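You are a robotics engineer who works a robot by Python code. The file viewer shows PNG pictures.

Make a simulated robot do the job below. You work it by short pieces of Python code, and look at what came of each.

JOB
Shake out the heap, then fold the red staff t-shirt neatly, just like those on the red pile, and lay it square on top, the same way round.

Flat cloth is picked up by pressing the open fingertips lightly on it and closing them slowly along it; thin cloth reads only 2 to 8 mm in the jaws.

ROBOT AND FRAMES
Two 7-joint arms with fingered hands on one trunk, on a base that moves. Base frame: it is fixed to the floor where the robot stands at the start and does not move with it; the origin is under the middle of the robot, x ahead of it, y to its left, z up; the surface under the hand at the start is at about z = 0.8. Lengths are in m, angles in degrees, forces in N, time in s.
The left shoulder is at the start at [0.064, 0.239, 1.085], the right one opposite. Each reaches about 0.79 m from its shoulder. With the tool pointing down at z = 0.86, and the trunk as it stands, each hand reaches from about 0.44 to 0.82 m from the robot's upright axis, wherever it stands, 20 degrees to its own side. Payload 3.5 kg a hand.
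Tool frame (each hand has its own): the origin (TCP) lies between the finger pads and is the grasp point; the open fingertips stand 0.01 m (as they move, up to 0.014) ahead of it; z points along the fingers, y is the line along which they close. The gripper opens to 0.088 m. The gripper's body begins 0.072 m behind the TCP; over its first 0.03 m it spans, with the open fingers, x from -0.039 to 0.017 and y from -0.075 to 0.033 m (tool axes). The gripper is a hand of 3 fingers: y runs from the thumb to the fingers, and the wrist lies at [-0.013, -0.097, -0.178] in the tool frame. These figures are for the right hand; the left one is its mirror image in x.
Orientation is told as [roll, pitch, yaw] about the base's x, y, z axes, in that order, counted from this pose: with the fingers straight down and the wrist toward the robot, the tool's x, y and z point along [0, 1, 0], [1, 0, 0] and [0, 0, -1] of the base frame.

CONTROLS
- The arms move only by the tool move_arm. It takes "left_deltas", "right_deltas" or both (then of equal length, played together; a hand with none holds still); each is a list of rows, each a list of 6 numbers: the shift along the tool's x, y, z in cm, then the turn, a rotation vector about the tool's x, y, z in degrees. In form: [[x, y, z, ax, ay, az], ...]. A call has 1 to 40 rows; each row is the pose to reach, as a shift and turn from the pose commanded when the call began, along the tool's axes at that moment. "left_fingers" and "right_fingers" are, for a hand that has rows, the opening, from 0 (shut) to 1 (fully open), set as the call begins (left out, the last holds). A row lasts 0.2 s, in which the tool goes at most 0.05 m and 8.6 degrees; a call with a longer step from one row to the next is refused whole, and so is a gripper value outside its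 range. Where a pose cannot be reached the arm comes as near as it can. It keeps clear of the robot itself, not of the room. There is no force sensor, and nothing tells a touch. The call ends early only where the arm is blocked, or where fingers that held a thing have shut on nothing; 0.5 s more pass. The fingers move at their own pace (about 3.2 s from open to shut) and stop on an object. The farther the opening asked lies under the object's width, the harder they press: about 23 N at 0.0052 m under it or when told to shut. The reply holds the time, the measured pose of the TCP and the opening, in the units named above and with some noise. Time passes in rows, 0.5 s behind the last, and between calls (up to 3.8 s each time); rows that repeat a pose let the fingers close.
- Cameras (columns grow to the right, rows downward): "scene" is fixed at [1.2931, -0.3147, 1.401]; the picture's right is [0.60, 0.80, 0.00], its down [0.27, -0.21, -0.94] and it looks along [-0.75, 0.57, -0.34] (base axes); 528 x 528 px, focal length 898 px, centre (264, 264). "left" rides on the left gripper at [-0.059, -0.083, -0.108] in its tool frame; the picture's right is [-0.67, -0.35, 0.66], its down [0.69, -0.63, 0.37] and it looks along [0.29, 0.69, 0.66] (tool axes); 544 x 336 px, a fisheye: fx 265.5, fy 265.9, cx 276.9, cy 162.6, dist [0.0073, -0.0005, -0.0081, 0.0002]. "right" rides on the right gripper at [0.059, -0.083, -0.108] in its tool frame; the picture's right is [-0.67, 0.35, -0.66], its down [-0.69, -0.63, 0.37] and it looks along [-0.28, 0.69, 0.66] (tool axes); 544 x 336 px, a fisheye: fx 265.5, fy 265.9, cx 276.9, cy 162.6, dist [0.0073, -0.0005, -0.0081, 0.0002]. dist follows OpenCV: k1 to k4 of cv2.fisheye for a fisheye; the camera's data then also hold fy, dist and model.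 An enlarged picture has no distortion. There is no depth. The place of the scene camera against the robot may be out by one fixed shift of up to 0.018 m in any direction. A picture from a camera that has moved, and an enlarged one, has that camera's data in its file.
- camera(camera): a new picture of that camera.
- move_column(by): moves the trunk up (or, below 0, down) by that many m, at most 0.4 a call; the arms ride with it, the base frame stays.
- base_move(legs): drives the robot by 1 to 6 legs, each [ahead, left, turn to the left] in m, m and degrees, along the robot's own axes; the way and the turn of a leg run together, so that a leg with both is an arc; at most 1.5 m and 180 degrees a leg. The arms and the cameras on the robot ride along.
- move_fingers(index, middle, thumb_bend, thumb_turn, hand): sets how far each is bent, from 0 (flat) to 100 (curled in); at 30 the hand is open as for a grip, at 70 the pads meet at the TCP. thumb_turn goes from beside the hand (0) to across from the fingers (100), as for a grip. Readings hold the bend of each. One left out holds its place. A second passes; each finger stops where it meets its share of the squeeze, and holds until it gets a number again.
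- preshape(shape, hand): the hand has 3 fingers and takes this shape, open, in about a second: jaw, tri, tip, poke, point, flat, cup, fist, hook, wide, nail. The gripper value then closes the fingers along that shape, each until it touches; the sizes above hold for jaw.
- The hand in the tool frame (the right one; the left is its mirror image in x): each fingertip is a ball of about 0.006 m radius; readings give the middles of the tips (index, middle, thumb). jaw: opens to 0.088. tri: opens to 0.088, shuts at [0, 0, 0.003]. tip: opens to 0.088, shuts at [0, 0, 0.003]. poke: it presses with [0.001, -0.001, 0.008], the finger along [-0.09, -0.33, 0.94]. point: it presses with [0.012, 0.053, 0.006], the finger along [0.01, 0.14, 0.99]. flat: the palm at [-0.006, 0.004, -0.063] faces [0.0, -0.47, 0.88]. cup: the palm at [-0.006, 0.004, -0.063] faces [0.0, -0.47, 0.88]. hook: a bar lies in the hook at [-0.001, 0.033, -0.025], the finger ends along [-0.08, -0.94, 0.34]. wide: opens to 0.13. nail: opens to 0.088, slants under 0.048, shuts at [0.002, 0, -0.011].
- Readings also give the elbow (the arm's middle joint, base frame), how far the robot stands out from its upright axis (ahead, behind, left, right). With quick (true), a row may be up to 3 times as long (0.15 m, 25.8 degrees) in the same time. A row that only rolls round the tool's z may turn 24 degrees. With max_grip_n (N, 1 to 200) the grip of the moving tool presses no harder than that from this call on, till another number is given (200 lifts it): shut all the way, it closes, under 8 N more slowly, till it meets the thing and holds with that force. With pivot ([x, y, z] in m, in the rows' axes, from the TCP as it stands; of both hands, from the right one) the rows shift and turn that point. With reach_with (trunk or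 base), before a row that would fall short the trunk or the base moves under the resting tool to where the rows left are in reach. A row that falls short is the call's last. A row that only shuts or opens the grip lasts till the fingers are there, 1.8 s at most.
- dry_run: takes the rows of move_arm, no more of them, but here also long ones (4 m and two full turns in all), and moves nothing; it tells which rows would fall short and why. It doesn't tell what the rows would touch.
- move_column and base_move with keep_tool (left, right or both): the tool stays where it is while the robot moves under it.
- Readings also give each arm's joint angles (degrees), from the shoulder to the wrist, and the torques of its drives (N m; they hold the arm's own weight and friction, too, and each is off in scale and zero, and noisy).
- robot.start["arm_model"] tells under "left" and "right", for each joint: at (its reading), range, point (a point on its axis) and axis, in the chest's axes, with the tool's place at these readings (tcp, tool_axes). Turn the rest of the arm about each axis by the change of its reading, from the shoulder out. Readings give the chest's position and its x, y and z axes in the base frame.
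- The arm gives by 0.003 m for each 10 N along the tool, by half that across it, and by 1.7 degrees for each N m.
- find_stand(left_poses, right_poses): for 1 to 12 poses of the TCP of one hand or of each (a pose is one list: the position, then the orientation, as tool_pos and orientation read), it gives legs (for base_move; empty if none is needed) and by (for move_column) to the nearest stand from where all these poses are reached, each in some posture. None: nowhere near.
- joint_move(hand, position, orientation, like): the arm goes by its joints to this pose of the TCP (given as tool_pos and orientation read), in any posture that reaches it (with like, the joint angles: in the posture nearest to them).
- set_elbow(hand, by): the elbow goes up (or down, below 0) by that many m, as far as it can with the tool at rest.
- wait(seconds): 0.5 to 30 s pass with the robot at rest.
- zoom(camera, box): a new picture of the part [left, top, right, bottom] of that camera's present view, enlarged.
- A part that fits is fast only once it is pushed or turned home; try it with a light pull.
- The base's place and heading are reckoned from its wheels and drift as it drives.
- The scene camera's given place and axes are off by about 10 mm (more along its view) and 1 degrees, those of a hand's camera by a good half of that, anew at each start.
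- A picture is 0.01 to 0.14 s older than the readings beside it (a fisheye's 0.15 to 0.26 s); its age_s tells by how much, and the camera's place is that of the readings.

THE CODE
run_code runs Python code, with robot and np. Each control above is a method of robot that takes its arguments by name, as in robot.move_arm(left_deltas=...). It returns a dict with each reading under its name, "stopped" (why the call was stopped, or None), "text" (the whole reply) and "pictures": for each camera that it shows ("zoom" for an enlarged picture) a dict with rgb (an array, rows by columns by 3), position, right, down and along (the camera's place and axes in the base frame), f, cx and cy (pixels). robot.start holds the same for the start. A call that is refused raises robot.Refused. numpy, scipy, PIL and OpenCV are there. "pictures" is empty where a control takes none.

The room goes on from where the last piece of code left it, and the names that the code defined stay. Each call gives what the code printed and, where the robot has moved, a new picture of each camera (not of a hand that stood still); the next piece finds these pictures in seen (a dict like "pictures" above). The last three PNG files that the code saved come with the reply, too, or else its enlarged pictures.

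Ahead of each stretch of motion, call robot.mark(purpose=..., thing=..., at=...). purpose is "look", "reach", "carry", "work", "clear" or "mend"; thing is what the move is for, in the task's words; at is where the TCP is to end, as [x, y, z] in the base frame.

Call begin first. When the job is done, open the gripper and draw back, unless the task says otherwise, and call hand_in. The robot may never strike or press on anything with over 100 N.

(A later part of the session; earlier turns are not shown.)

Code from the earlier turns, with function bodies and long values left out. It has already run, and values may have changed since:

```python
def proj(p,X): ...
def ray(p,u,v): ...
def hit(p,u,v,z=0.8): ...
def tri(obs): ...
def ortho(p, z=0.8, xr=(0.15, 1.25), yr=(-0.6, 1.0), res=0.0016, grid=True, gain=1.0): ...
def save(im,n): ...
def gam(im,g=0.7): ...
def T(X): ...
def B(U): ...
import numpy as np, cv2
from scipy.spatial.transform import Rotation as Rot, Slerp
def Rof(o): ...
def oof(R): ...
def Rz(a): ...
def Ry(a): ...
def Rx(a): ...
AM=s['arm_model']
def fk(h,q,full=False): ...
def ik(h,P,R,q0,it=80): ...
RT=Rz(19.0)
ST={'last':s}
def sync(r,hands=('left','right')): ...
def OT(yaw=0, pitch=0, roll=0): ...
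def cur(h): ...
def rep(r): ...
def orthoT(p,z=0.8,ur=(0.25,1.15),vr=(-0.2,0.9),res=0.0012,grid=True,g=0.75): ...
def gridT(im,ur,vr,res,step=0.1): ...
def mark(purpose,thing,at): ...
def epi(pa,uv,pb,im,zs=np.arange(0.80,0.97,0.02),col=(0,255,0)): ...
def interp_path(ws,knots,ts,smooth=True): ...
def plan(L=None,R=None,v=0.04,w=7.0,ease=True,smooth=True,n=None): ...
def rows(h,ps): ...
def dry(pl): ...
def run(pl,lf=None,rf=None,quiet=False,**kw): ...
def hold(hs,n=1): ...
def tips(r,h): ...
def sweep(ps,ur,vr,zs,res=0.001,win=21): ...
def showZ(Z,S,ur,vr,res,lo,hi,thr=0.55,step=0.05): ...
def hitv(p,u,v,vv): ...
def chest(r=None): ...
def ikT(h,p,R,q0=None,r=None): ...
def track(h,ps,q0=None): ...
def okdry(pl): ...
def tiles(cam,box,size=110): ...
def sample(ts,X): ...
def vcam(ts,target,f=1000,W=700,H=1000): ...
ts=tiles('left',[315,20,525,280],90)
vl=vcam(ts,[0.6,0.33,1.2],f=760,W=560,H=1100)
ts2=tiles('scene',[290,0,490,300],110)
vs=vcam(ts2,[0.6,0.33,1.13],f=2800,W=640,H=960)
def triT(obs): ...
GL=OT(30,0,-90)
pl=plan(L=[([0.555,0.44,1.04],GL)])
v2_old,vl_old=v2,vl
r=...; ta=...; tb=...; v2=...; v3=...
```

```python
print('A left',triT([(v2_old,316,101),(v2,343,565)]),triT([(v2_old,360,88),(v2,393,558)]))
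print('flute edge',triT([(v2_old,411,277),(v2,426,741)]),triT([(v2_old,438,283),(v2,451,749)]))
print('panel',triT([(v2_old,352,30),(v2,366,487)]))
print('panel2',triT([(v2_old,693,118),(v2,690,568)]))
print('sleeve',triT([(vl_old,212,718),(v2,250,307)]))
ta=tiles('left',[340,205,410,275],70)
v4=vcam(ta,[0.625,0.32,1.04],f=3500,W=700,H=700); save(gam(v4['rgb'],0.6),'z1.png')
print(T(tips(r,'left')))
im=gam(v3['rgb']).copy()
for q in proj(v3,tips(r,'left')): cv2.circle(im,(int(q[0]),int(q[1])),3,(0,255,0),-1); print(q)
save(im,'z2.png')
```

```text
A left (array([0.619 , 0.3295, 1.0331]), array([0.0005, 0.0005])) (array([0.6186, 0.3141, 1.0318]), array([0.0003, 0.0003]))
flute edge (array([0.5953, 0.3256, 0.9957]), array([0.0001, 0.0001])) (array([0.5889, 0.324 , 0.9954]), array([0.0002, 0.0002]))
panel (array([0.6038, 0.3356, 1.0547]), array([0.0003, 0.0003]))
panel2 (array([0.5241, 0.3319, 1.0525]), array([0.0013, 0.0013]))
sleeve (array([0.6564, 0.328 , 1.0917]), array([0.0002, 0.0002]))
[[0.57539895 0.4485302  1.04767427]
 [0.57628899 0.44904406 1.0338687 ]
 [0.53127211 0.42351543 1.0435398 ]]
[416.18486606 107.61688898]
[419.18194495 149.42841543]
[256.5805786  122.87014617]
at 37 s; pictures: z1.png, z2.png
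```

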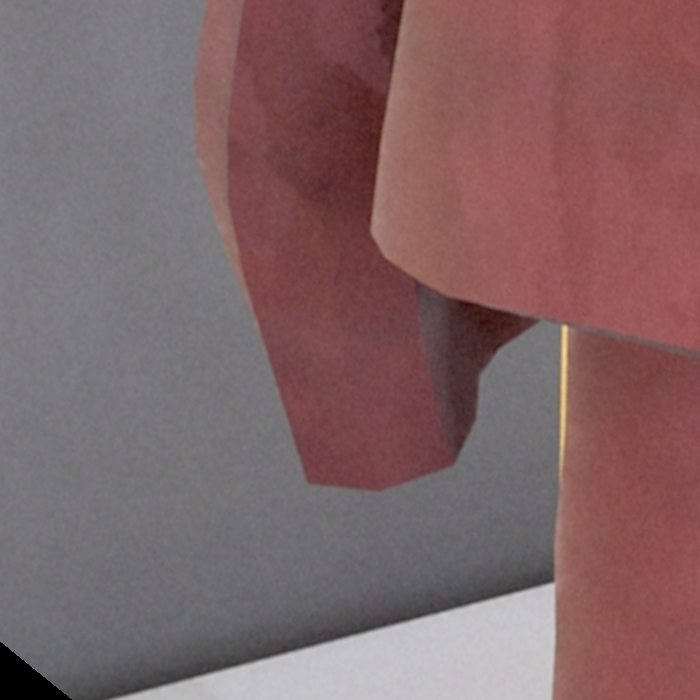

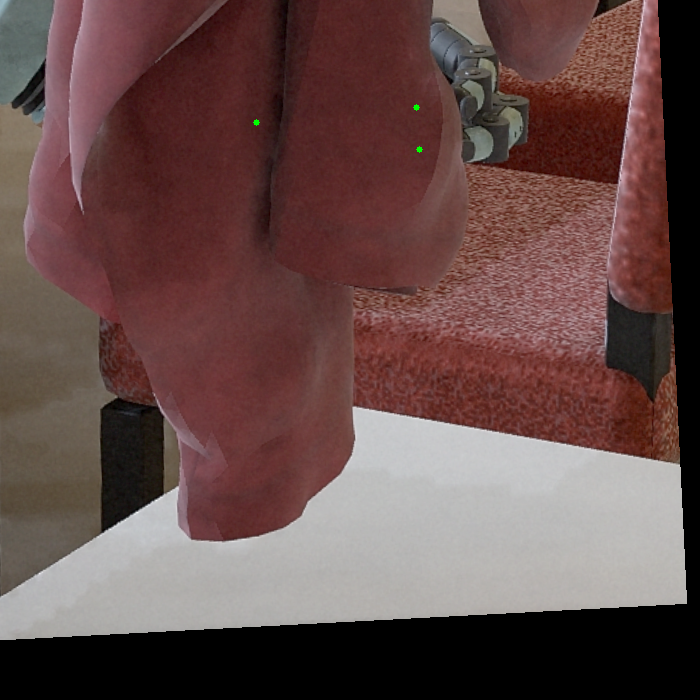

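```python
GL=OT(8,0,-90)
pl=plan(L=[([0.615,0.39,1.046],OT(14,0,-90)),([0.629,0.348,1.046],GL)],v=0.025)
if okdry(pl):
    r=run(pl)
    ta=tiles('left',[240,150,370,290],70)
    v4=vcam(ta,[0.625,0.335,1.045],f=1700,W=800,H=700)
    im=gam(v4['rgb'],0.6).copy()
    for q in proj(v4,tips(r,'left')): cv2.circle(im,(int(q[0]),int(q[1])),3,(0,255,0),-1)
    q=proj(v4,B([0.619,0.3295,1.0331])); cv2.circle(im,(int(q[0]),int(q[1])),3,(255,255,0),-1)
    save(im,'z1.png')
    tb=tiles('scene',[340,150,460,270],150)
    v3=vcam(tb,[0.63,0.33,1.04],f=5500,W=700,H=700); im=gam(v3['rgb'],0.55).copy()
    for q in proj(v3,tips(r,'left')): cv2.circle(im,(int(q[0]),int(q[1])),3,(0,255,0),-1); print(q)
    save(im,'z2.png')
```

```text
t=38.6 stopped=None
 left: uvz=[0.6279 0.3468 1.0498] rpy=[-90.3  -0.1   7.9] w=0.0403 q=[56, 27, -75, 54, 53, 30, 92] elbow=[0.29 0.65 1.17]
 right: uvz=[0.6011 0.3282 1.4795] rpy=[  0.  -48.    9.9] w=0.0 q=[140, 46, -115, 94, -150, 52, -89] elbow=[0.23 0.06 1.58]
 base uv=[0.007 0.351] hd=-0.2 trunk=[-0.388, 0.067] chest=[-0.013  0.35   1.314] bow=0.9
[473.94762009 278.68515805]
[478.32184614 338.91568708]
[256.31265996 278.39188715]
at 39 s; pictures: scene, left, z1.png, z2.png
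```

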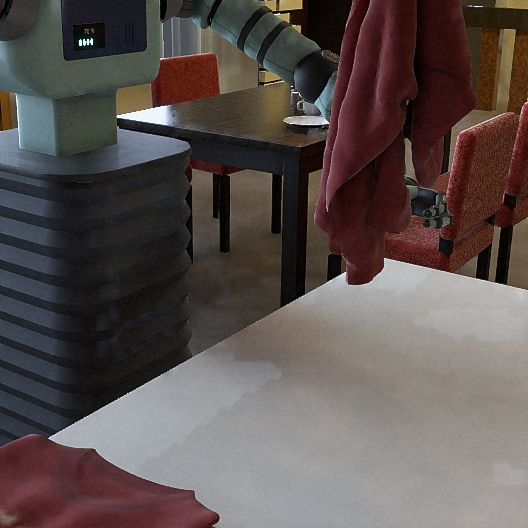

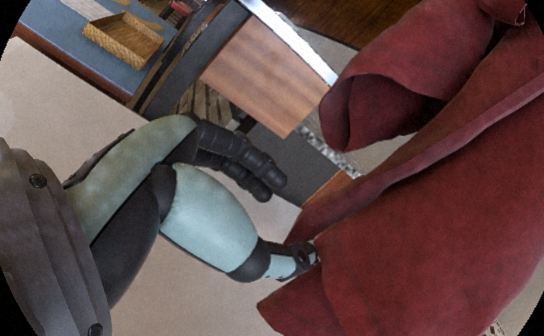

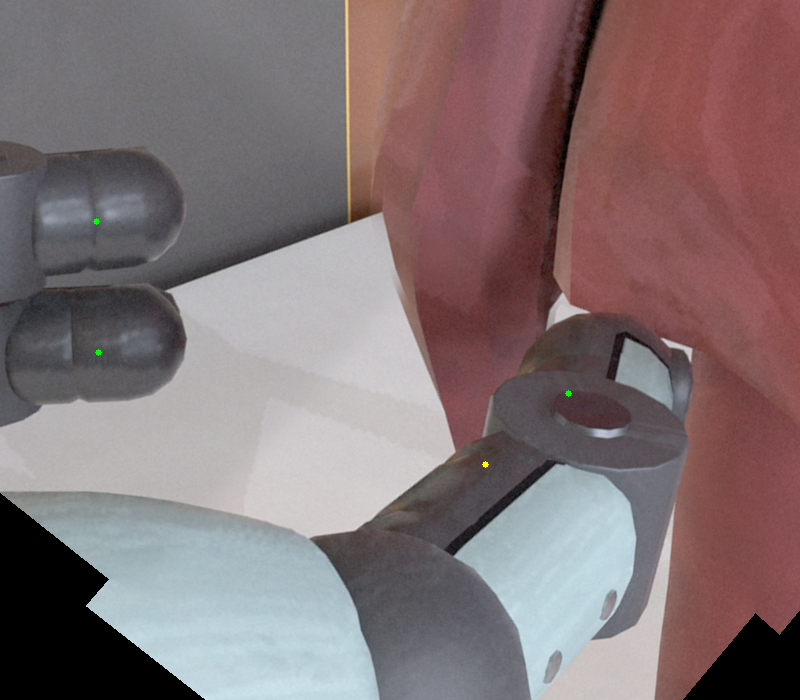

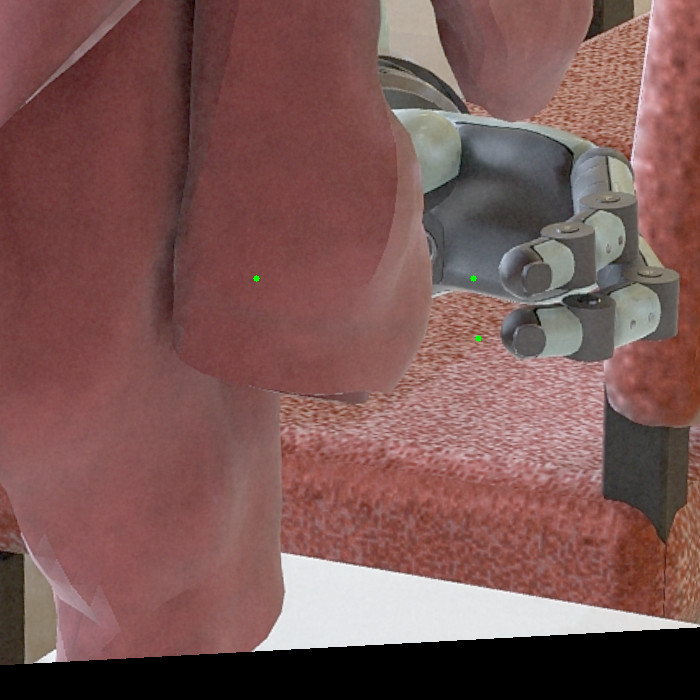

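```python
pl=plan(L=[([0.633,0.313,1.046],GL)],v=0.015)
r=run(pl,quiet=True)
r=run(hold(['left'],1),lf=0.0); print(r['left_fingertips'],r['left_bend'])
ta=tiles('left',[230,140,370,290],75)
v4=vcam(ta,[0.63,0.32,1.045],f=1500,W=800,H=700); save(gam(v4['rgb'],0.6),'z1.png')
tb=tiles('scene',[340,150,460,270],150)
v3=vcam(tb,[0.63,0.33,1.04],f=5500,W=700,H=700); save(gam(v3['rgb'],0.55),'z2.png')
```

```text
t=43.2 stopped=None
 left: uvz=[0.6313 0.311  1.0501] rpy=[-90.2  -0.1   7.9] w=0.0 q=[57, 21, -74, 50, 53, 28, 90] elbow=[0.3  0.62 1.16]
 right: uvz=[0.6012 0.3277 1.4793] rpy=[  0.1 -48.    9.9] w=0.0 q=[140, 46, -115, 94, -150, 52, -89] elbow=[0.23 0.06 1.58]
 base uv=[0.007 0.351] hd=-0.2 trunk=[-0.388, 0.067] chest=[-0.013  0.35   1.314] bow=0.9
[[-0.0048, 0.001, 0.0028], [0.007, 0.0011, 0.0039], [0.0007, -0.009, 0.0033]] [71.0, 71.0, 70.0, 100.0]
at 44 s; pictures: scene, left, z1.png, z2.png
```

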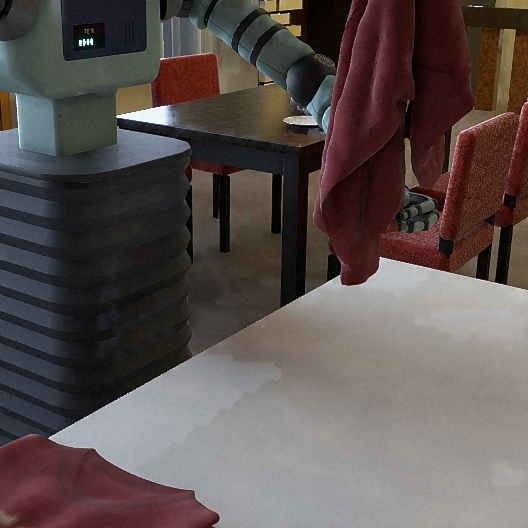

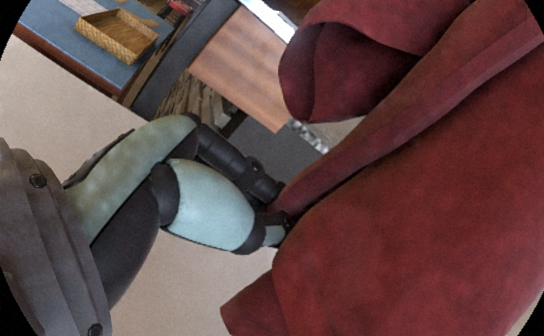

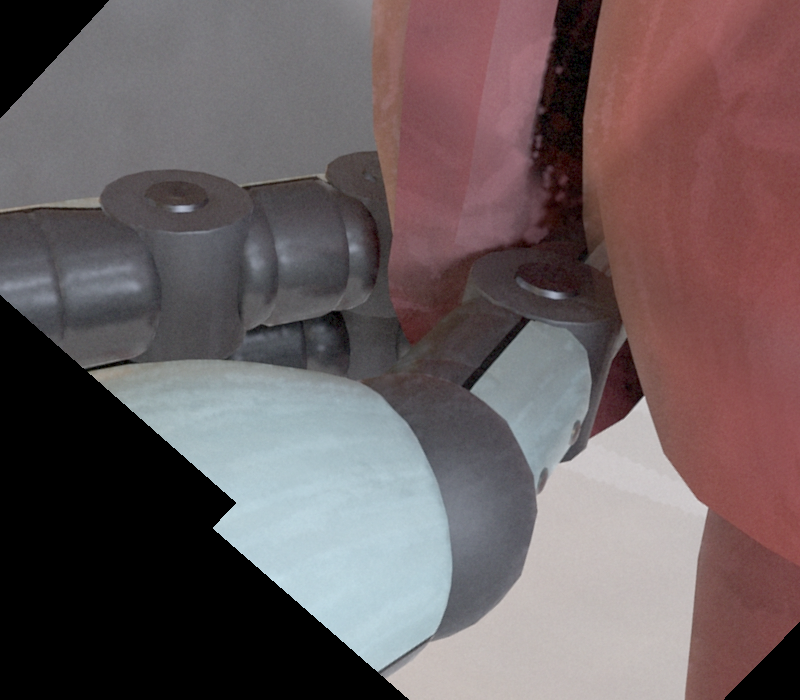

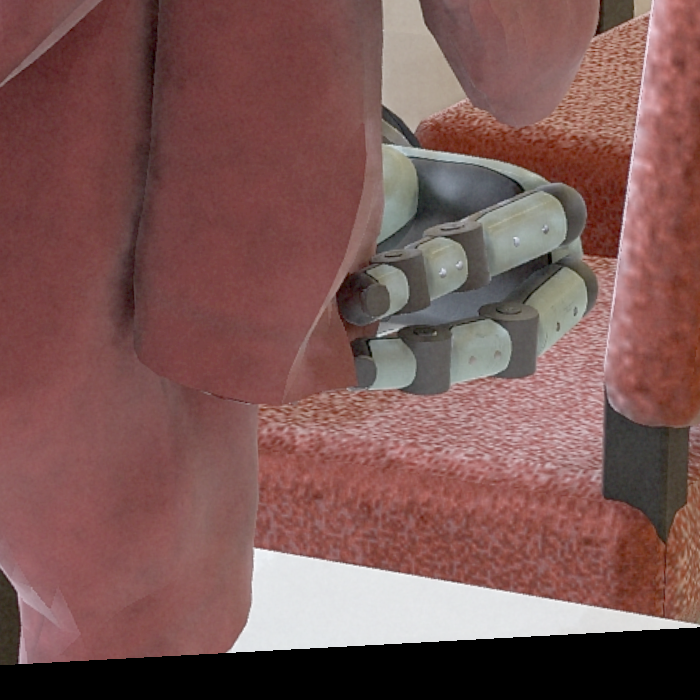

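```python
mark('work','shake out the red staff t-shirt by its hem corner',[0.58,0.50,1.72])
pl=plan(L=[([0.625,0.45,1.09],OT(5,0,-85)),([0.61,0.58,1.36],OT(-10,-15,-55))],
        R=[([0.60,0.30,1.46],OT(10,-46)),([0.59,0.22,1.36],OT(5,-40))],v=0.035)
if okdry(pl):
    r=run(pl); print(r['left_fingertips'],r['left_bend'])
```

```text
t=47.6 stopped=None
 left: uvz=[0.6081 0.5785 1.3639] rpy=[-55.2 -15.  -10.1] w=0.0 q=[112, 72, -119, 72, 6, 48, 137] elbow=[0.23 0.78 1.46]
 right: uvz=[0.5921 0.2181 1.359 ] rpy=[ -0.2 -40.3   5.3] w=0.0 q=[131, 60, -120, 111, -163, 56, -83] elbow=[ 0.23 -0.02  1.54]
 base uv=[0.007 0.351] hd=-0.2 trunk=[-0.388, 0.067] chest=[-0.013  0.35   1.314] bow=0.9
[[-0.0058, -0.0001, 0.0025], [0.0092, 0.0009, 0.0041], [0.0012, -0.0079, 0.0028]] [71.0, 71.0, 70.0, 100.0]
at 48 s; pictures: scene, right, left
```

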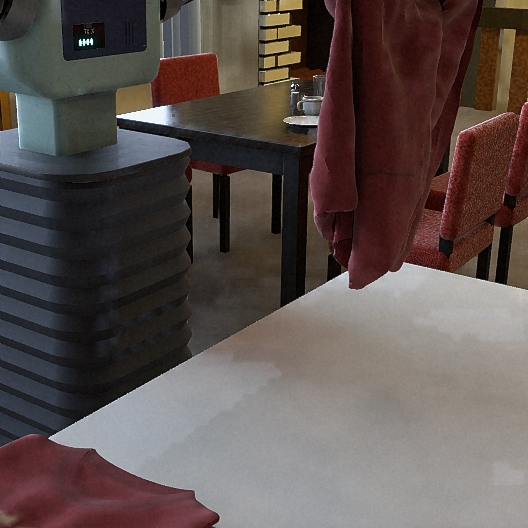

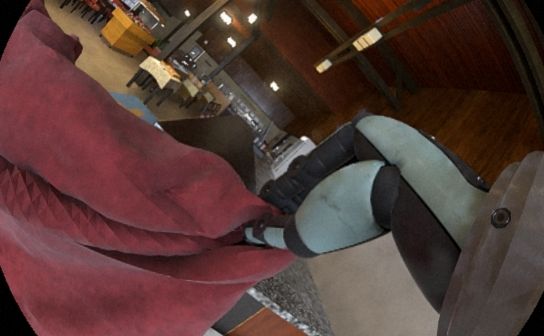

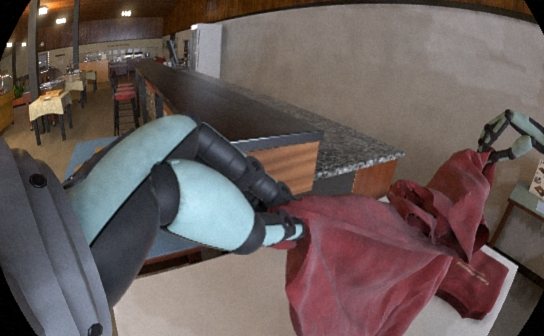

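```python
for o in [(-10,-15,-55),(0,-30,-45),(-10,-40,-30),(0,-45,-20),(0,0,-70),(-20,-45,-10),(10,-20,-70)]:
    pl=plan(L=[([0.56,0.52,1.72],OT(*o))])
    q,e=track('left',pl['left'])[-1]; print(o,q.round(),round(e,4))
ta=tiles('left',[270,130,530,336],90)
v4=vcam(ta,[0.6,0.3,1.2],f=600,W=800,H=800); save(gam(v4['rgb'],0.65),'z1.png')
tb=tiles('scene',[300,0,490,300],150)
v3=vcam(tb,[0.6,0.33,1.13],f=2600,W=640,H=900); save(gam(v3['rgb'],0.55),'z2.png')
```

```text
(-10, -15, -55) [ 136.   45. -121.   11.  -22.   92.  167.] 0.0267
(0, -30, -45) [ 150.   51. -138.   37.  -13.   61.  169.] 0.0003
(-10, -40, -30) [ 152.   53. -135.   42.  -15.   54.  158.] 0.0004
(0, -45, -20) [ 166.   49. -145.   60.  -20.   33.  170.] 0.0809
(0, 0, -70) [ 137.   43. -145.   11.    2.   93.  170.] 0.0712
(-20, -45, -10) [ 156.   53. -138.   49.  -20.   46.  154.] 0.0003
(10, -20, -70) [ 155.   55. -145.   52.   17.   48.  170.] 0.0443
at 52 s; pictures: z1.png, z2.png
```

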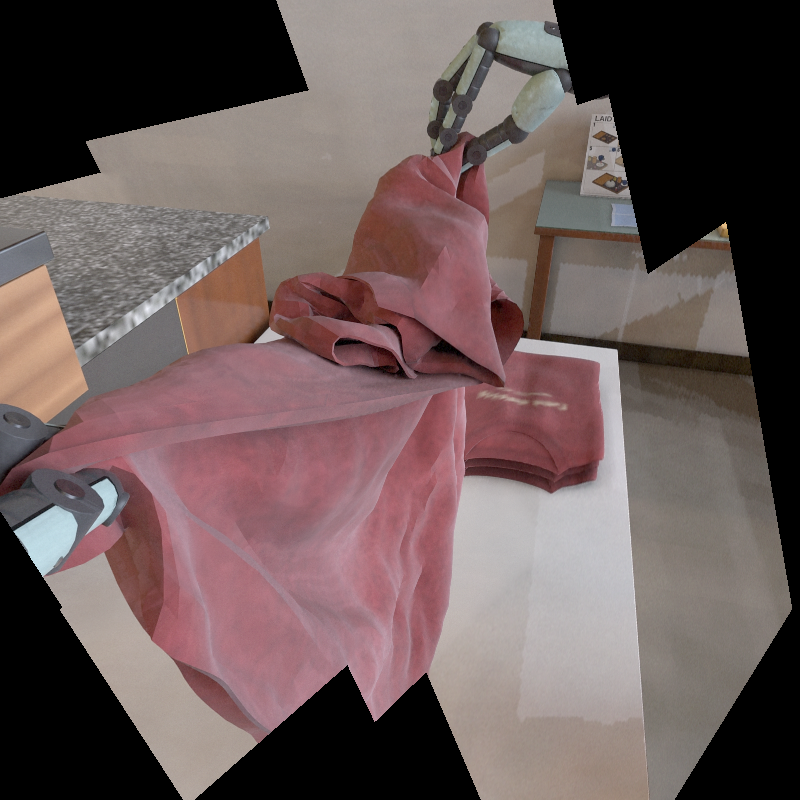

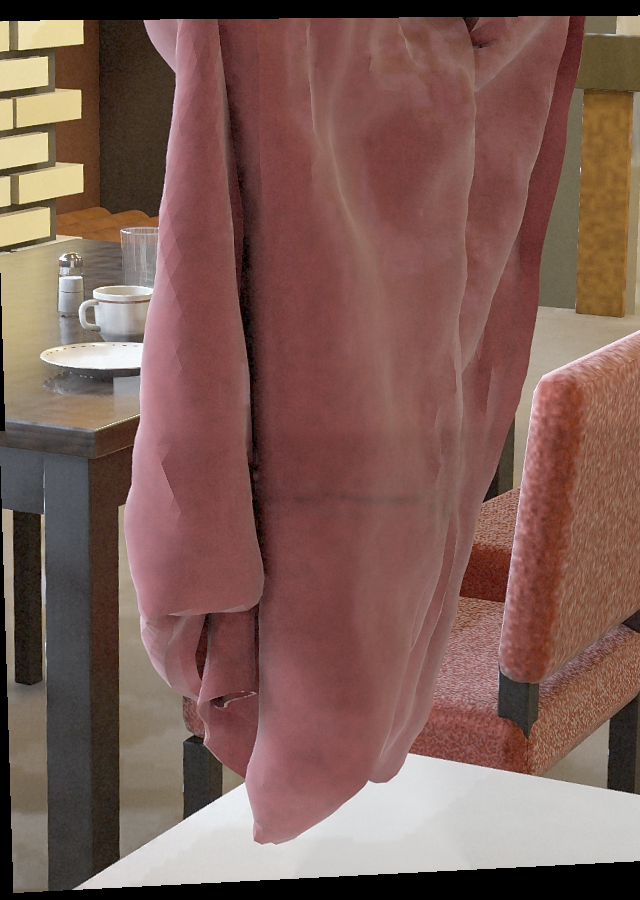

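```python
rng=np.random.default_rng(0)
def margin(h,q):
    rg=np.array(AM[h]['range']); return np.minimum(q-rg[:,0],rg[:,1]-q).min()
def allik(h,p,R,N=40,r=None,show=True):
    rg=np.array(AM[h]['range']); best={}
    for i in range(N):
        q0=np.array([rng.uniform(20,130),rng.uniform(10,80),rng.uniform(-110,0),rng.uniform(40,110),*rng.uniform(-150,150,3)])
        q,e=ikT(h,p,R,q0,r)
        if e<1e-3:
            key=(int(np.sign(q[5])),); m=margin(h,q)
            if key not in best or m>best[key][0]: best[key]=(m,q)
    if show:
        for k,(m,q) in sorted(best.items()): print('   ',k,round(m),q.round().astype(int).tolist())
    return best
for p,o in [([0.56,0.52,1.72],(0,-30,-45)),([0.56,0.52,1.72],(-10,-40,-20)),([0.35,0.72,1.35],(0,-10,-20)),([0.7,0.7,1.05],(0,-10,-10))]:
    print('L',p,o); allik('left',np.array(p),OT(*o))
for p,o in [([0.56,0.42,1.1],(0,0,90)),([0.56,0.42,1.1],(-20,0,60)),([0.35,0.1,1.35],(0,-10,20)),([0.7,0.1,1.05],(0,-10,10))]:
    print('R',p,o); allik('right',np.array(p),OT(*o))
```

```text
L [0.56, 0.52, 1.72] (0, -30, -45)
    (-1,) 35 [128, 22, 62, 37, 27, -111, 41]
    (1,) 3 [150, 50, -139, 37, -11, 61, 169]
L [0.56, 0.52, 1.72] (-10, -40, -20)
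    (-1,) 43 [125, 53, -51, 45, 111, -79, 41]
    (1,) 7 [156, 50, -140, 44, -22, 52, 163]
L [0.35, 0.72, 1.35] (0, -10, -20)
    (-1,) 23 [-16, 87, 55, 121, 128, -89, 61]
    (1,) 2 [51, 141, -46, 124, -42, 41, 170]
L [0.7, 0.7, 1.05] (0, -10, -10)
    (-1,) 41 [70, 50, -80, 43, 113, -30, 11]
    (1,) 22 [85, 47, -125, 43, -13, 18, 146]
R [0.56, 0.42, 1.1] (0, 0, 90)
    (-1,) 54 [68, 31, -92, 75, -76, -33, -97]
    (1,) 53 [66, 30, -88, 75, 85, 30, 67]
R [0.56, 0.42, 1.1] (-20, 0, 60)
    (-1,) 39 [43, 16, -44, 93, 22, -59, 125]
R [0.35, 0.1, 1.35] (0, -10, 20)
    (-1,) 9 [27, 96, 16, 135, 120, -85, 89]
    (1,) 8 [31, 91, 14, 136, -114, 92, -143]
R [0.7, 0.1, 1.05] (0, -10, 10)
    (-1,) 52 [70, 44, -76, 54, 80, -35, 46]
    (1,) 30 [85, 44, -110, 54, -92, 18, -142]
at 52 s; pictures: none, as the robot has not moved
```

```python
def jm(h,p,R,like=None):
    a=dict(hand=h,position=[float(x) for x in B(p)],orientation=[float(x) for x in oof(RT@R)])
    if like is not None: a['like']=[float(x) for x in like]
    r=robot.joint_move(**a); sync(r,(h,))
    if r['stopped']: print(r['text'])
    rep(r); return r
mark('work','shake out the red staff t-shirt by its hem corner',[0.56,0.52,1.74])
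pl=plan(R=[([0.59,0.25,1.30],OT(5,-35))],v=0.012)
r=run(pl,rf=0.6); print(r['right_fingertips'])
```

```text
t=54.4 stopped=None
 left: uvz=[0.6081 0.5798 1.3635] rpy=[-55.2 -15.1 -10. ] w=0.0 q=[112, 72, -119, 72, 6, 48, 137] elbow=[0.23 0.78 1.46]
 right: uvz=[0.5915 0.2486 1.2996] rpy=[ -0.1 -35.3   5.1] w=0.0521 q=[127, 52, -121, 110, -164, 59, -80] elbow=[0.26 0.01 1.52]
 base uv=[0.007 0.351] hd=-0.2 trunk=[-0.388, 0.067] chest=[-0.013  0.351  1.313] bow=0.9
[[0.0054, 0.0316, 0.0032], [-0.0099, 0.0319, 0.0026], [0.0002, -0.0345, 0.0015]]
at 54 s; pictures: scene, right
```

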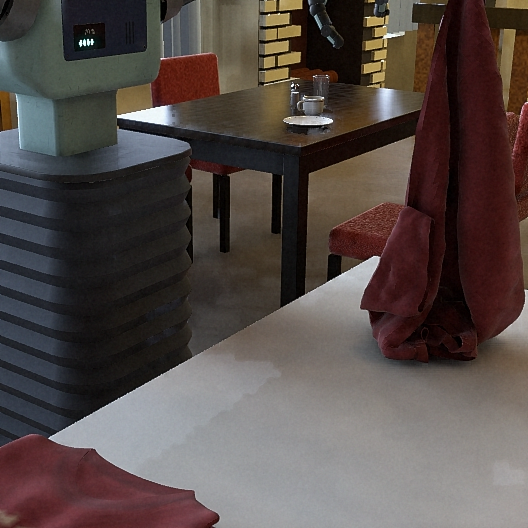

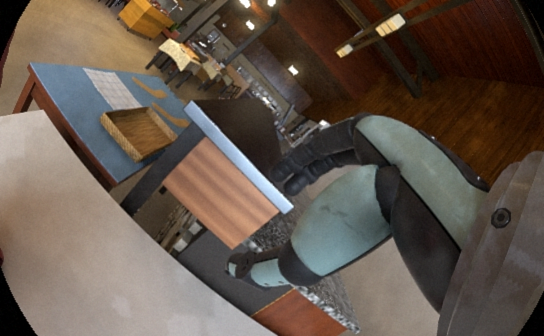

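```python
r=jm('left',np.array([0.55,0.52,1.74]),OT(-10,-40,-20),like=[125,53,-51,45,111,-79,41])
print(r['left_fingertips'])
```

```text
Traceback (most recent call last):
  File "code34", line 2, in <module>
    r=jm('left',np.array([0.55,0.52,1.74]),OT(-10,-40,-20),like=[125,53,-51,45,111,-79,41])
  File "code33", line 5, in jm
    r=robot.joint_move(**a); sync(r,(h,))
Refused: it found no way there; nothing moved
at 56 s; pictures: scene
```

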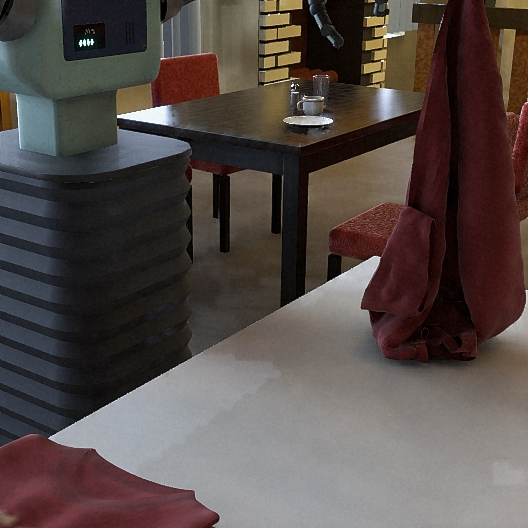

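```python
def fkT(h,q,r=None):
    C,cp=chest(r); p,R=fk(h,q); return T(C@p+cp),RT.T@C@R
def jpath(h,q1,q0=None,n=21):
    q0=np.array(ST['last'][h+'_joint angles'] if q0 is None else q0)
    P=np.array([fkT(h,q0+(np.array(q1)-q0)*t)[0] for t in np.linspace(0,1,n)])
    d=P[-1]-P[0]; tt=np.clip((P-P[0])@d/(d@d),0,1)
    dev=np.linalg.norm(P-(P[0]+tt[:,None]*d),axis=1).max()
    return P,dev,min(P[0,2],P[-1,2])-P[:,2].min()
for p,o in [([0.55,0.52,1.74],(-10,-40,-20)),([0.55,0.52,1.74],(-10,-55,-30)),([0.55,0.52,1.74],(-20,-60,-10)),([0.55,0.52,1.74],(0,-50,-45)),([0.55,0.52,1.74],(-30,-70,0))]:
    for like in ([125,53,-51,45,111,-79,41],[135,50,-90,60,110,-40,30]):
        q,e=ikT('left',np.array(p),OT(*o),like)
        P,dev,sink=jpath('left',q); print(o,q.round(),round(e,4),round(dev,3),round(sink,3),P[10].round(2))
```

```text
(-10, -40, -20) [130.  50. -51.  37. 112. -82.  38.] 0.0004 0.13 0.0 [0.67 0.59 1.71]
(-10, -40, -20) [140.  54. -85.  37. 137. -70.  32.] 0.0004 0.147 0.0 [0.68 0.61 1.68]
(-10, -55, -30) [115.  60. -44.  59. 108. -58.  36.] 0.0001 0.096 0.0 [0.66 0.55 1.66]
(-10, -55, -30) [130.  66. -78.  60. 130. -43.  26.] 0.0002 0.105 0.0 [0.66 0.58 1.64]
(-20, -60, -10) [117.  62. -48.  65.  98. -55.  35.] 0.0001 0.086 0.0 [0.65 0.54 1.65]
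(-20, -60, -10) [135.  68. -84.  66. 116. -37.  28.] 0.0002 0.087 0.0 [0.65 0.57 1.64]
(0, -50, -45) [115.  60. -44.  59. 110. -58.  44.] 0.0001 0.096 0.0 [0.66 0.55 1.66]
(0, -50, -45) [130.  67. -78.  59. 133. -42.  33.] 0.0001 0.107 0.0 [0.66 0.59 1.64]
(-30, -70, 0) [110.  65. -45.  74.  88. -41.  33.] 0.0001 0.073 0.0 [0.64 0.52 1.62]
(-30, -70, 0) [133.  72. -87.  74. 102. -20.  30.] 0.0003 0.061 0.0 [0.63 0.55 1.61]
at 56 s; pictures: none, as the robot has not moved
```

```python
done=False
for p,o,like in [([0.55,0.52,1.74],(-20,-60,-10),[135,68,-84,66,116,-37,28]),([0.55,0.52,1.74],(-30,-70,0),[133,72,-87,74,102,-20,30]),([0.56,0.56,1.72],(-10,-55,-30),[130,66,-78,60,130,-43,26])]:
    try:
        r=jm('left',np.array(p),OT(*o),like=like); done=True; break
    except robot.Refused as e: print(o,e)
```

```text
(-20, -60, -10) it found no way there; nothing moved
(-30, -70, 0) it found no way there; nothing moved
(-10, -55, -30) it found no way there; nothing moved
at 56 s; pictures: scene
```

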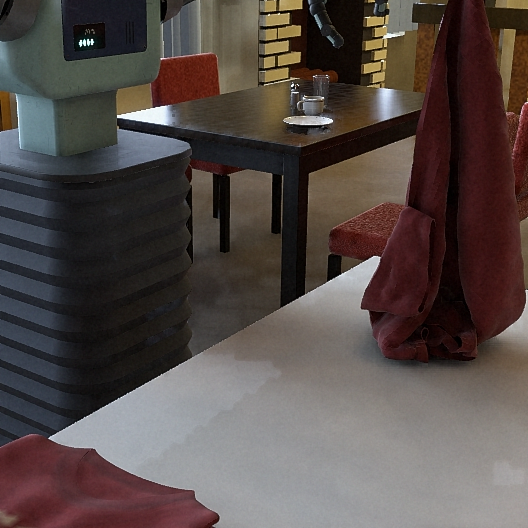

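```python
def dtext(pl):
    n=len(next(iter(pl.values()))); idx=list(range(n)) if n<=40 else sorted(set(np.linspace(0,n-1,40).round().astype(int)))
    return robot.dry_run(**{h+'_deltas':rows(h,[ps[i] for i in idx]) for h,ps in pl.items()})
q0=np.array(ST['last']['left_joint angles'])
cands=[]
for p,o,like in [([0.55,0.52,1.74],(-20,-60,-10),[135,68,-84,66,116,-37,28]),([0.55,0.52,1.74],(-30,-70,0),[133,72,-87,74,102,-20,30]),([0.55,0.52,1.74],(-10,-55,-30),[130,66,-78,60,130,-43,26]),([0.55,0.52,1.74],(-10,-40,-20),[125,53,-51,45,111,-79,41])]:
    q,e=ikT('left',np.array(p),OT(*o),like)
    ps=[fkT('left',q0+(q-q0)*t) for t in np.linspace(0,1,21)[1:]]
    test=[(np.array([0.5,0.55,1.6]),OT(10,-30,-20)),(np.array([0.45,0.6,1.5]),OT(30,-10,-20))]
    d=dtext({'left':ps}); d2=dtext({'left':ps+test})
    print(o,'|',d['text'][:200],'|',d2['text'][:400]); cands.append(ps)
print(d.keys())
```

```text
(-20, -60, -10) | every row is in reach
left fingertips at the last pose, as now bent (base frame): [[0.351, 0.662, 1.743], [0.355, 0.677, 1.742], [0.348, 0.669, 1.735]] | left hand would fall short: row 21, 22 (row 21: joint 1, 3, 7 at its end (1 is at the shoulder); short by 0.114 m and 30.0 degrees; another posture of the arm reaches the last pose; with reach_with the robot looks for a place from which the rows are in reach)
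left fingertips at the last pose, as now bent (base frame): [[0.234, 0.707, 1.503], [0.225, 0.718, 1.497], [0.224, 0.706, 1.499]]
(-30, -70, 0) | every row is in reach
left fingertips at the last pose, as now bent (base frame): [[0.351, 0.662, 1.742], [0.355, 0.677, 1.743], [0.35, 0.67, 1.735]] | left hand would fall short: row 21, 22 (row 21: joint 1, 3, 7 at its end (1 is at the shoulder); short by 0.111 m and 36.0 degrees; another posture of the arm reaches the last pose; with reach_with the robot looks for a place from which the rows are in reach)
left fingertips at the last pose, as now bent (base frame): [[0.234, 0.707, 1.503], [0.225, 0.718, 1.497], [0.224, 0.706, 1.499]]
(-10, -55, -30) | every row is in reach
left fingertips at the last pose, as now bent (base frame): [[0.35, 0.662, 1.744], [0.355, 0.675, 1.74], [0.347, 0.668, 1.735]] | left hand would fall short: row 21, 22 (row 21: joint 1, 3, 7 at its end (1 is at the shoulder); short by 0.102 m and 26.0 degrees; another posture of the arm reaches the last pose; with reach_with the robot looks for a place from which the rows are in reach)
left fingertips at the last pose, as now bent (base frame): [[0.234, 0.707, 1.503], [0.225, 0.718, 1.497], [0.224, 0.706, 1.499]]
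(-10, -40, -20) | every row is in reach
left fingertips at the last pose, as now bent (base frame): [[0.351, 0.662, 1.743], [0.353, 0.676, 1.739], [0.345, 0.668, 1.736]] | every row is in reach
left fingertips at the last pose, as now bent (base frame): [[0.234, 0.707, 1.503], [0.225, 0.718, 1.497], [0.224, 0.706, 1.499]]
dict_keys(['stopped', 'text', 'every row is in reach', 'left fingertips at the last pose, as now bent (base frame)', 'pictures'])
at 56 s; pictures: scene
```

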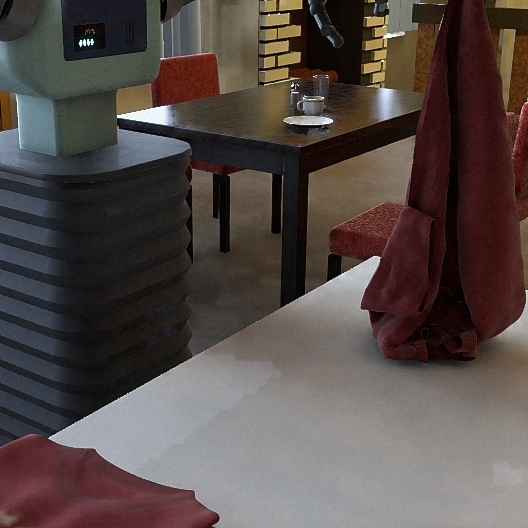

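```python
def steps(h,ps):
    pp=[cur(h)]+list(ps)
    return max(np.linalg.norm(a[0]-b[0]) for a,b in zip(pp,pp[1:])),max(np.degrees(Rot.from_matrix(a[1]@b[1].T).magnitude()) for a,b in zip(pp,pp[1:]))
ps=cands[3]; print(steps('left',ps))
r=run({'left':ps})
```

```text
(np.float64(0.050960830515841105), np.float64(9.95136913698407))
Traceback (most recent call last):
  File "code38", line 6, in <module>
    r=run({'left':ps})
  File "code11", line 45, in run
    r=robot.move_arm(**a,**kw); ST['last']=r
Refused: row 1 steps farther than a row can; nothing moved
at 56 s; pictures: scene
```

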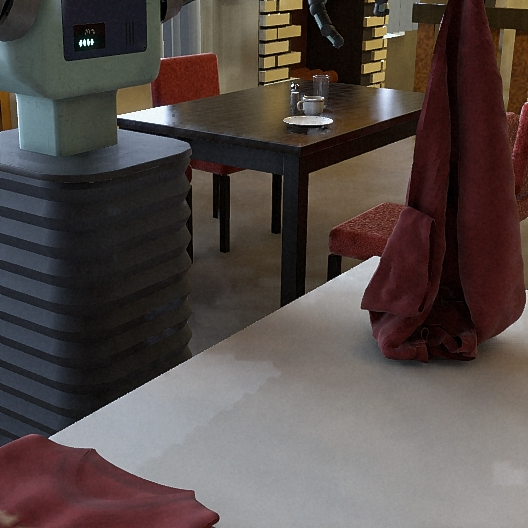

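```python
q,e=ikT('left',np.array([0.55,0.52,1.74]),OT(-10,-40,-20),[125,53,-51,45,111,-79,41])
ps=[fkT('left',q0+(q-q0)*t) for t in np.linspace(0,1,28)[1:]]
print(steps('left',ps))
d2=dtext({'left':ps+test}); print(d2['text'][:300])
if d2['text'].startswith('every'):
    r=run({'left':ps})
```

```text
(np.float64(0.038803478337732324), np.float64(7.449271628723565))
every row is in reach
left fingertips at the last pose, as now bent (base frame): [[0.234, 0.707, 1.503], [0.225, 0.718, 1.497], [0.224, 0.706, 1.499]]
t=62.1 stopped=None
 left: uvz=[0.5481 0.5191 1.7437] rpy=[-20.  -40.2 -10.1] w=0.0 q=[142, 54, -91, 37, 142, -68, 30] elbow=[0.2  0.66 1.59]
 right: uvz=[0.5913 0.2486 1.2996] rpy=[ -0.1 -35.3   5.1] w=0.0521 q=[127, 52, -121, 109, -164, 59, -80] elbow=[0.26 0.01 1.52]
 base uv=[0.007 0.351] hd=-0.2 trunk=[-0.388, 0.067] chest=[-0.014  0.35   1.314] bow=0.9
at 62 s; pictures: scene, left
```

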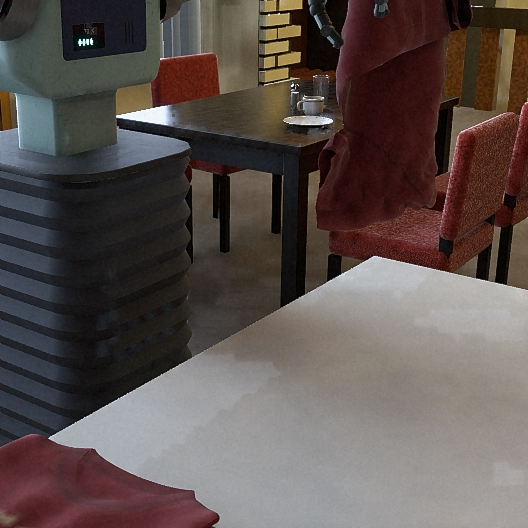

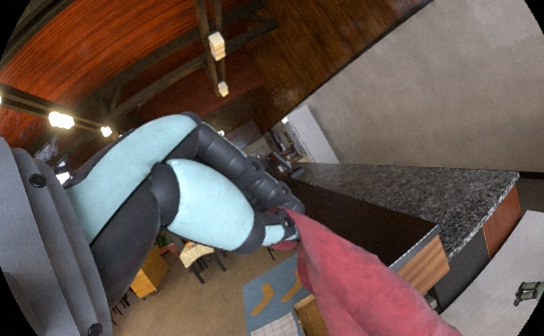

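```python
GR=OT(-10,0,85); pR=np.array([0.40,0.20,1.25])
b=allik('right',pR,GR)
for k,(m,q) in b.items():
    P,dev,sink=jpath('right',q); print(k,round(dev,3),round(sink,3),P[::5].round(2).tolist())
pl=plan(R=[(pR,GR)]); print(track('right',pl['right'])[-1])
```

```text
(-1,) 6 [7, 59, -9, 138, 60, -30, 109]
    (1,) 6 [7, 58, -8, 138, -135, 31, -88]
(1,) 0.17 0.064 [[0.59, 0.25, 1.3], [0.5, 0.34, 1.19], [0.43, 0.36, 1.2], [0.42, 0.31, 1.23], [0.4, 0.2, 1.25]]
(-1,) 0.209 0.062 [[0.59, 0.25, 1.3], [0.43, 0.38, 1.19], [0.39, 0.4, 1.27], [0.42, 0.31, 1.29], [0.4, 0.2, 1.25]]
(array([  12.79149944,   74.22019798,  -20.0702543 ,  138.34446886,
       -161.90298575,   18.30781275,  -46.69226332]), np.float64(3.6455629473315156e-05))
at 62 s; pictures: none, as the robot has not moved
```

```python
for pR,o in [([0.48,0.16,1.22],(0,0,80)),([0.48,0.16,1.22],(0,-10,70)),([0.50,0.14,1.2],(5,0,80))]:
    GR=OT(*o); pR=np.array(pR)
    for like in ([40,50,-50,120,30,-30,110],[70,60,-80,120,0,-30,120],[100,60,-100,120,-90,-20,-100]):
        q,e=ikT('right',pR,GR,like)
        P,dev,sink=jpath('right',q); print(o,q.round(),round(e,4),round(dev,3),round(sink,3),P[5:16:5].round(2).tolist())
    pl=plan(R=[(pR,GR)]); print('straight',track('right',pl['right'])[-1][0].round(),okdry(pl))
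```

```text
(0, 0, 80) [ 60.  86. -75. 112.  37.  20. 121.] 0.0004 0.104 0.071 [[0.53, 0.24, 1.19], [0.47, 0.24, 1.15], [0.44, 0.22, 1.17]]
(0, 0, 80) [ 45.  82. -56. 112.   9.  16. 148.] 0.0003 0.107 0.07 [[0.54, 0.26, 1.2], [0.5, 0.25, 1.16], [0.46, 0.23, 1.16]]
(0, 0, 80) [  89.   85. -112.  112. -105.  -33.  -65.] 0.0002 0.069 0.033 [[0.56, 0.23, 1.22], [0.52, 0.23, 1.19], [0.49, 0.21, 1.19]]
straight [  50.   84.  -63.  112. -151.  -17.  -35.] True
(0, -10, 70) [ 56.  86. -69. 115.  38.  13. 111.] 0.0002 0.104 0.052 [[0.52, 0.25, 1.19], [0.48, 0.25, 1.17], [0.46, 0.23, 1.18]]
(0, -10, 70) [ 44.  84. -54. 114.   3.  10. 144.] 0.0 0.101 0.055 [[0.53, 0.27, 1.2], [0.5, 0.25, 1.17], [0.47, 0.22, 1.17]]
(0, -10, 70) [  90.   86. -111.  115. -100.  -27.  -86.] 0.0003 0.065 0.033 [[0.56, 0.23, 1.22], [0.52, 0.22, 1.19], [0.49, 0.2, 1.19]]
straight [  49.   85.  -59.  114. -156.  -11.  -45.] True
(5, 0, 80) [ 69.  81. -89. 100.  25.  36. 125.] 0.0001 0.1 0.08 [[0.55, 0.21, 1.19], [0.5, 0.19, 1.13], [0.45, 0.19, 1.13]]
(5, 0, 80) [ 52.  80. -66.  99.   4.  32. 143.] 0.0002 0.1 0.076 [[0.56, 0.24, 1.2], [0.52, 0.21, 1.14], [0.47, 0.2, 1.13]]
(5, 0, 80) [  90.   79. -118.   99. -114.  -46.  -49.] 0.0001 0.065 0.016 [[0.58, 0.23, 1.23], [0.55, 0.22, 1.19], [0.52, 0.19, 1.18]]
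straight [  67.   81.  -87.  100. -138.  -35.  -36.] True
at 66 s; pictures: scene
```

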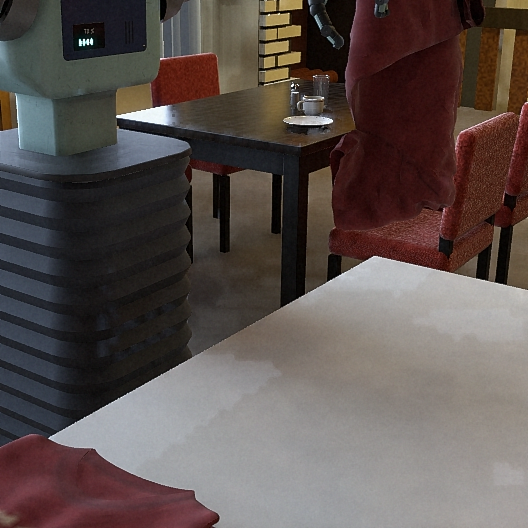

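```python
mark('reach','the sleeve of the red staff t-shirt',[0.55,0.45,1.2])
pl=plan(R=[([0.47,0.17,1.24],OT(0,0,82))])
if okdry(pl):
    r=run(pl)
    ta=tiles('right',[10,0,270,300],90)
    vr=vcam(ta,[0.55,0.52,1.33],f=950,W=600,H=1100); save(gam(vr['rgb'],0.65),'z1.png')
    tb=tiles('scene',[310,0,500,250],125)
    vs=vcam(tb,[0.55,0.52,1.15],f=3000,W=640,H=900); save(gam(vs['rgb'],0.55),'z2.png')
```

```text
t=70.6 stopped=None
 left: uvz=[0.548  0.5178 1.7443] rpy=[-20.1 -40.2 -10. ] w=0.0 q=[142, 54, -91, 37, 142, -68, 30] elbow=[0.2  0.66 1.59]
 right: uvz=[0.4709 0.1695 1.2387] rpy=[82.  0.  0.] w=0.0521 q=[58, 87, -72, 116, -130, -18, -51] elbow=[ 0.15 -0.17  1.34]
 base uv=[0.007 0.351] hd=-0.2 trunk=[-0.388, 0.067] chest=[-0.014  0.349  1.314] bow=0.9
at 71 s; pictures: scene, right, z1.png, z2.png
```

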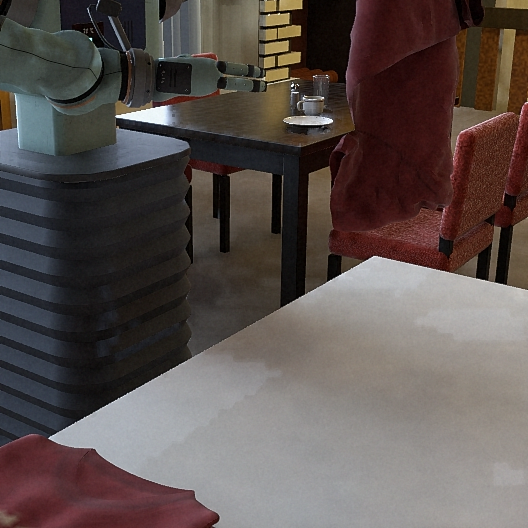

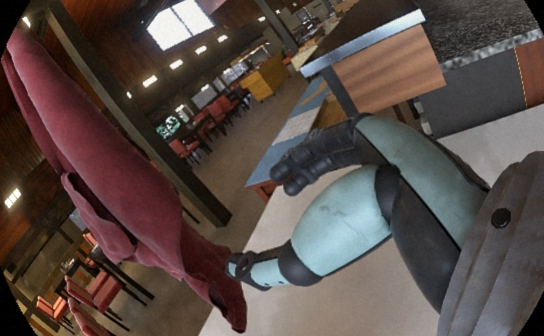

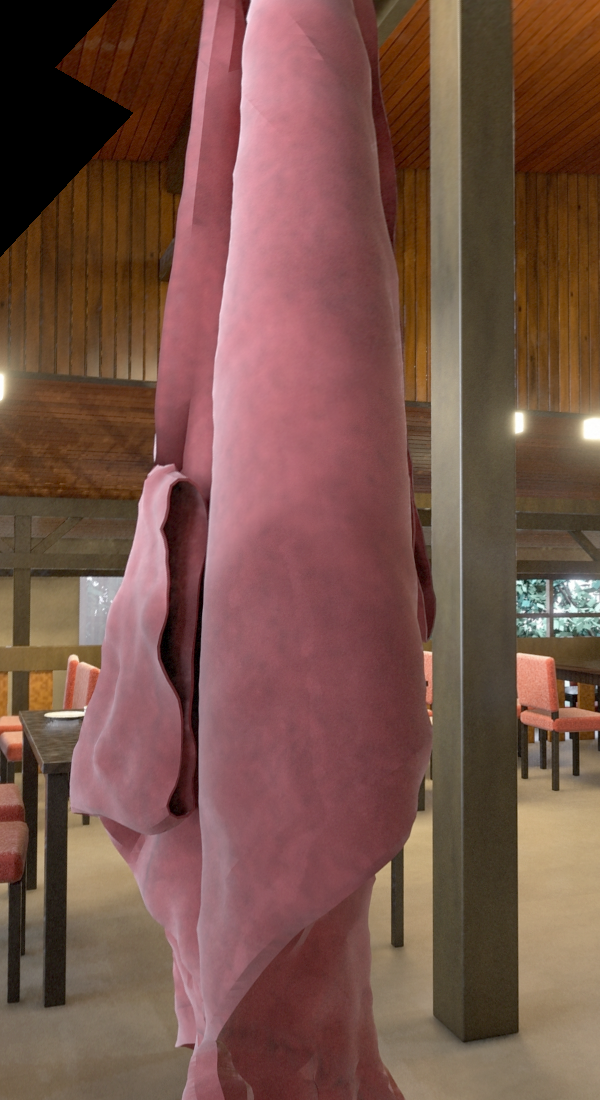

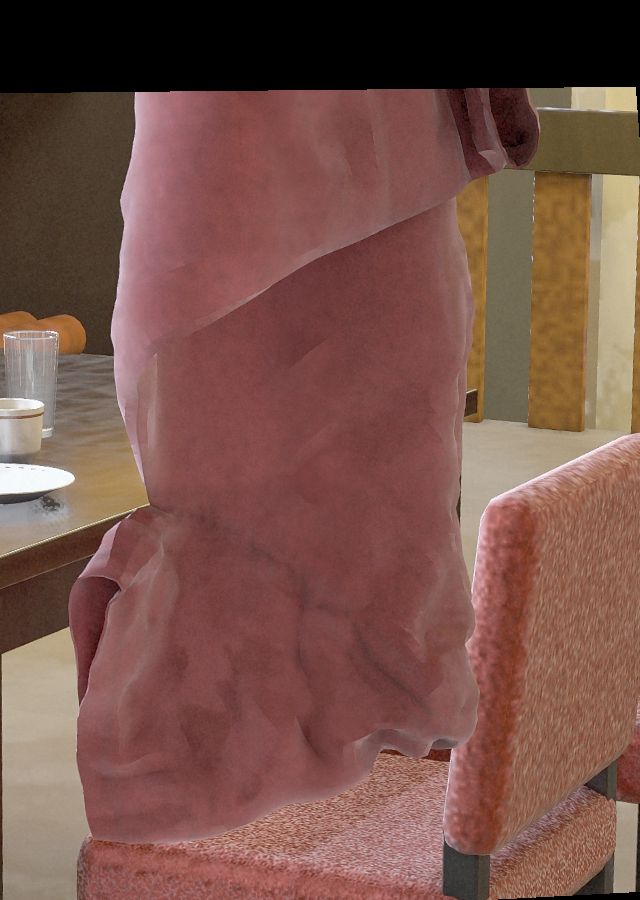

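```python
vr_old=vr
pl=plan(R=[([0.50,0.31,1.205],OT(0,0,88))],v=0.03)
if okdry(pl):
    r=run(pl,rf=0.45)
    ta=tiles('right',[20,120,260,336],80)
    vr=vcam(ta,[0.50,0.5,1.25],f=1300,W=800,H=1000); save(gam(vr['rgb'],0.75),'z1.png')
    tb=tiles('scene',[310,0,500,250],125)
    vs=vcam(tb,[0.55,0.52,1.15],f=3000,W=640,H=900); save(gam(vs['rgb'],0.55),'z2.png')
```

```text
t=72.5 stopped=None
 left: uvz=[0.5479 0.5186 1.7444] rpy=[-20.1 -40.2 -10. ] w=0.0 q=[142, 54, -91, 37, 142, -68, 31] elbow=[0.2  0.67 1.59]
 right: uvz=[0.5016 0.31   1.2042] rpy=[88.2 -0.3  0.2] w=0.0375 q=[41, 51, -46, 109, -134, 8, -78] elbow=[ 0.22 -0.09  1.18]
 base uv=[0.007 0.351] hd=-0.2 trunk=[-0.388, 0.067] chest=[-0.014  0.349  1.314] bow=0.9
at 72 s; pictures: scene, right, z1.png, z2.png
```

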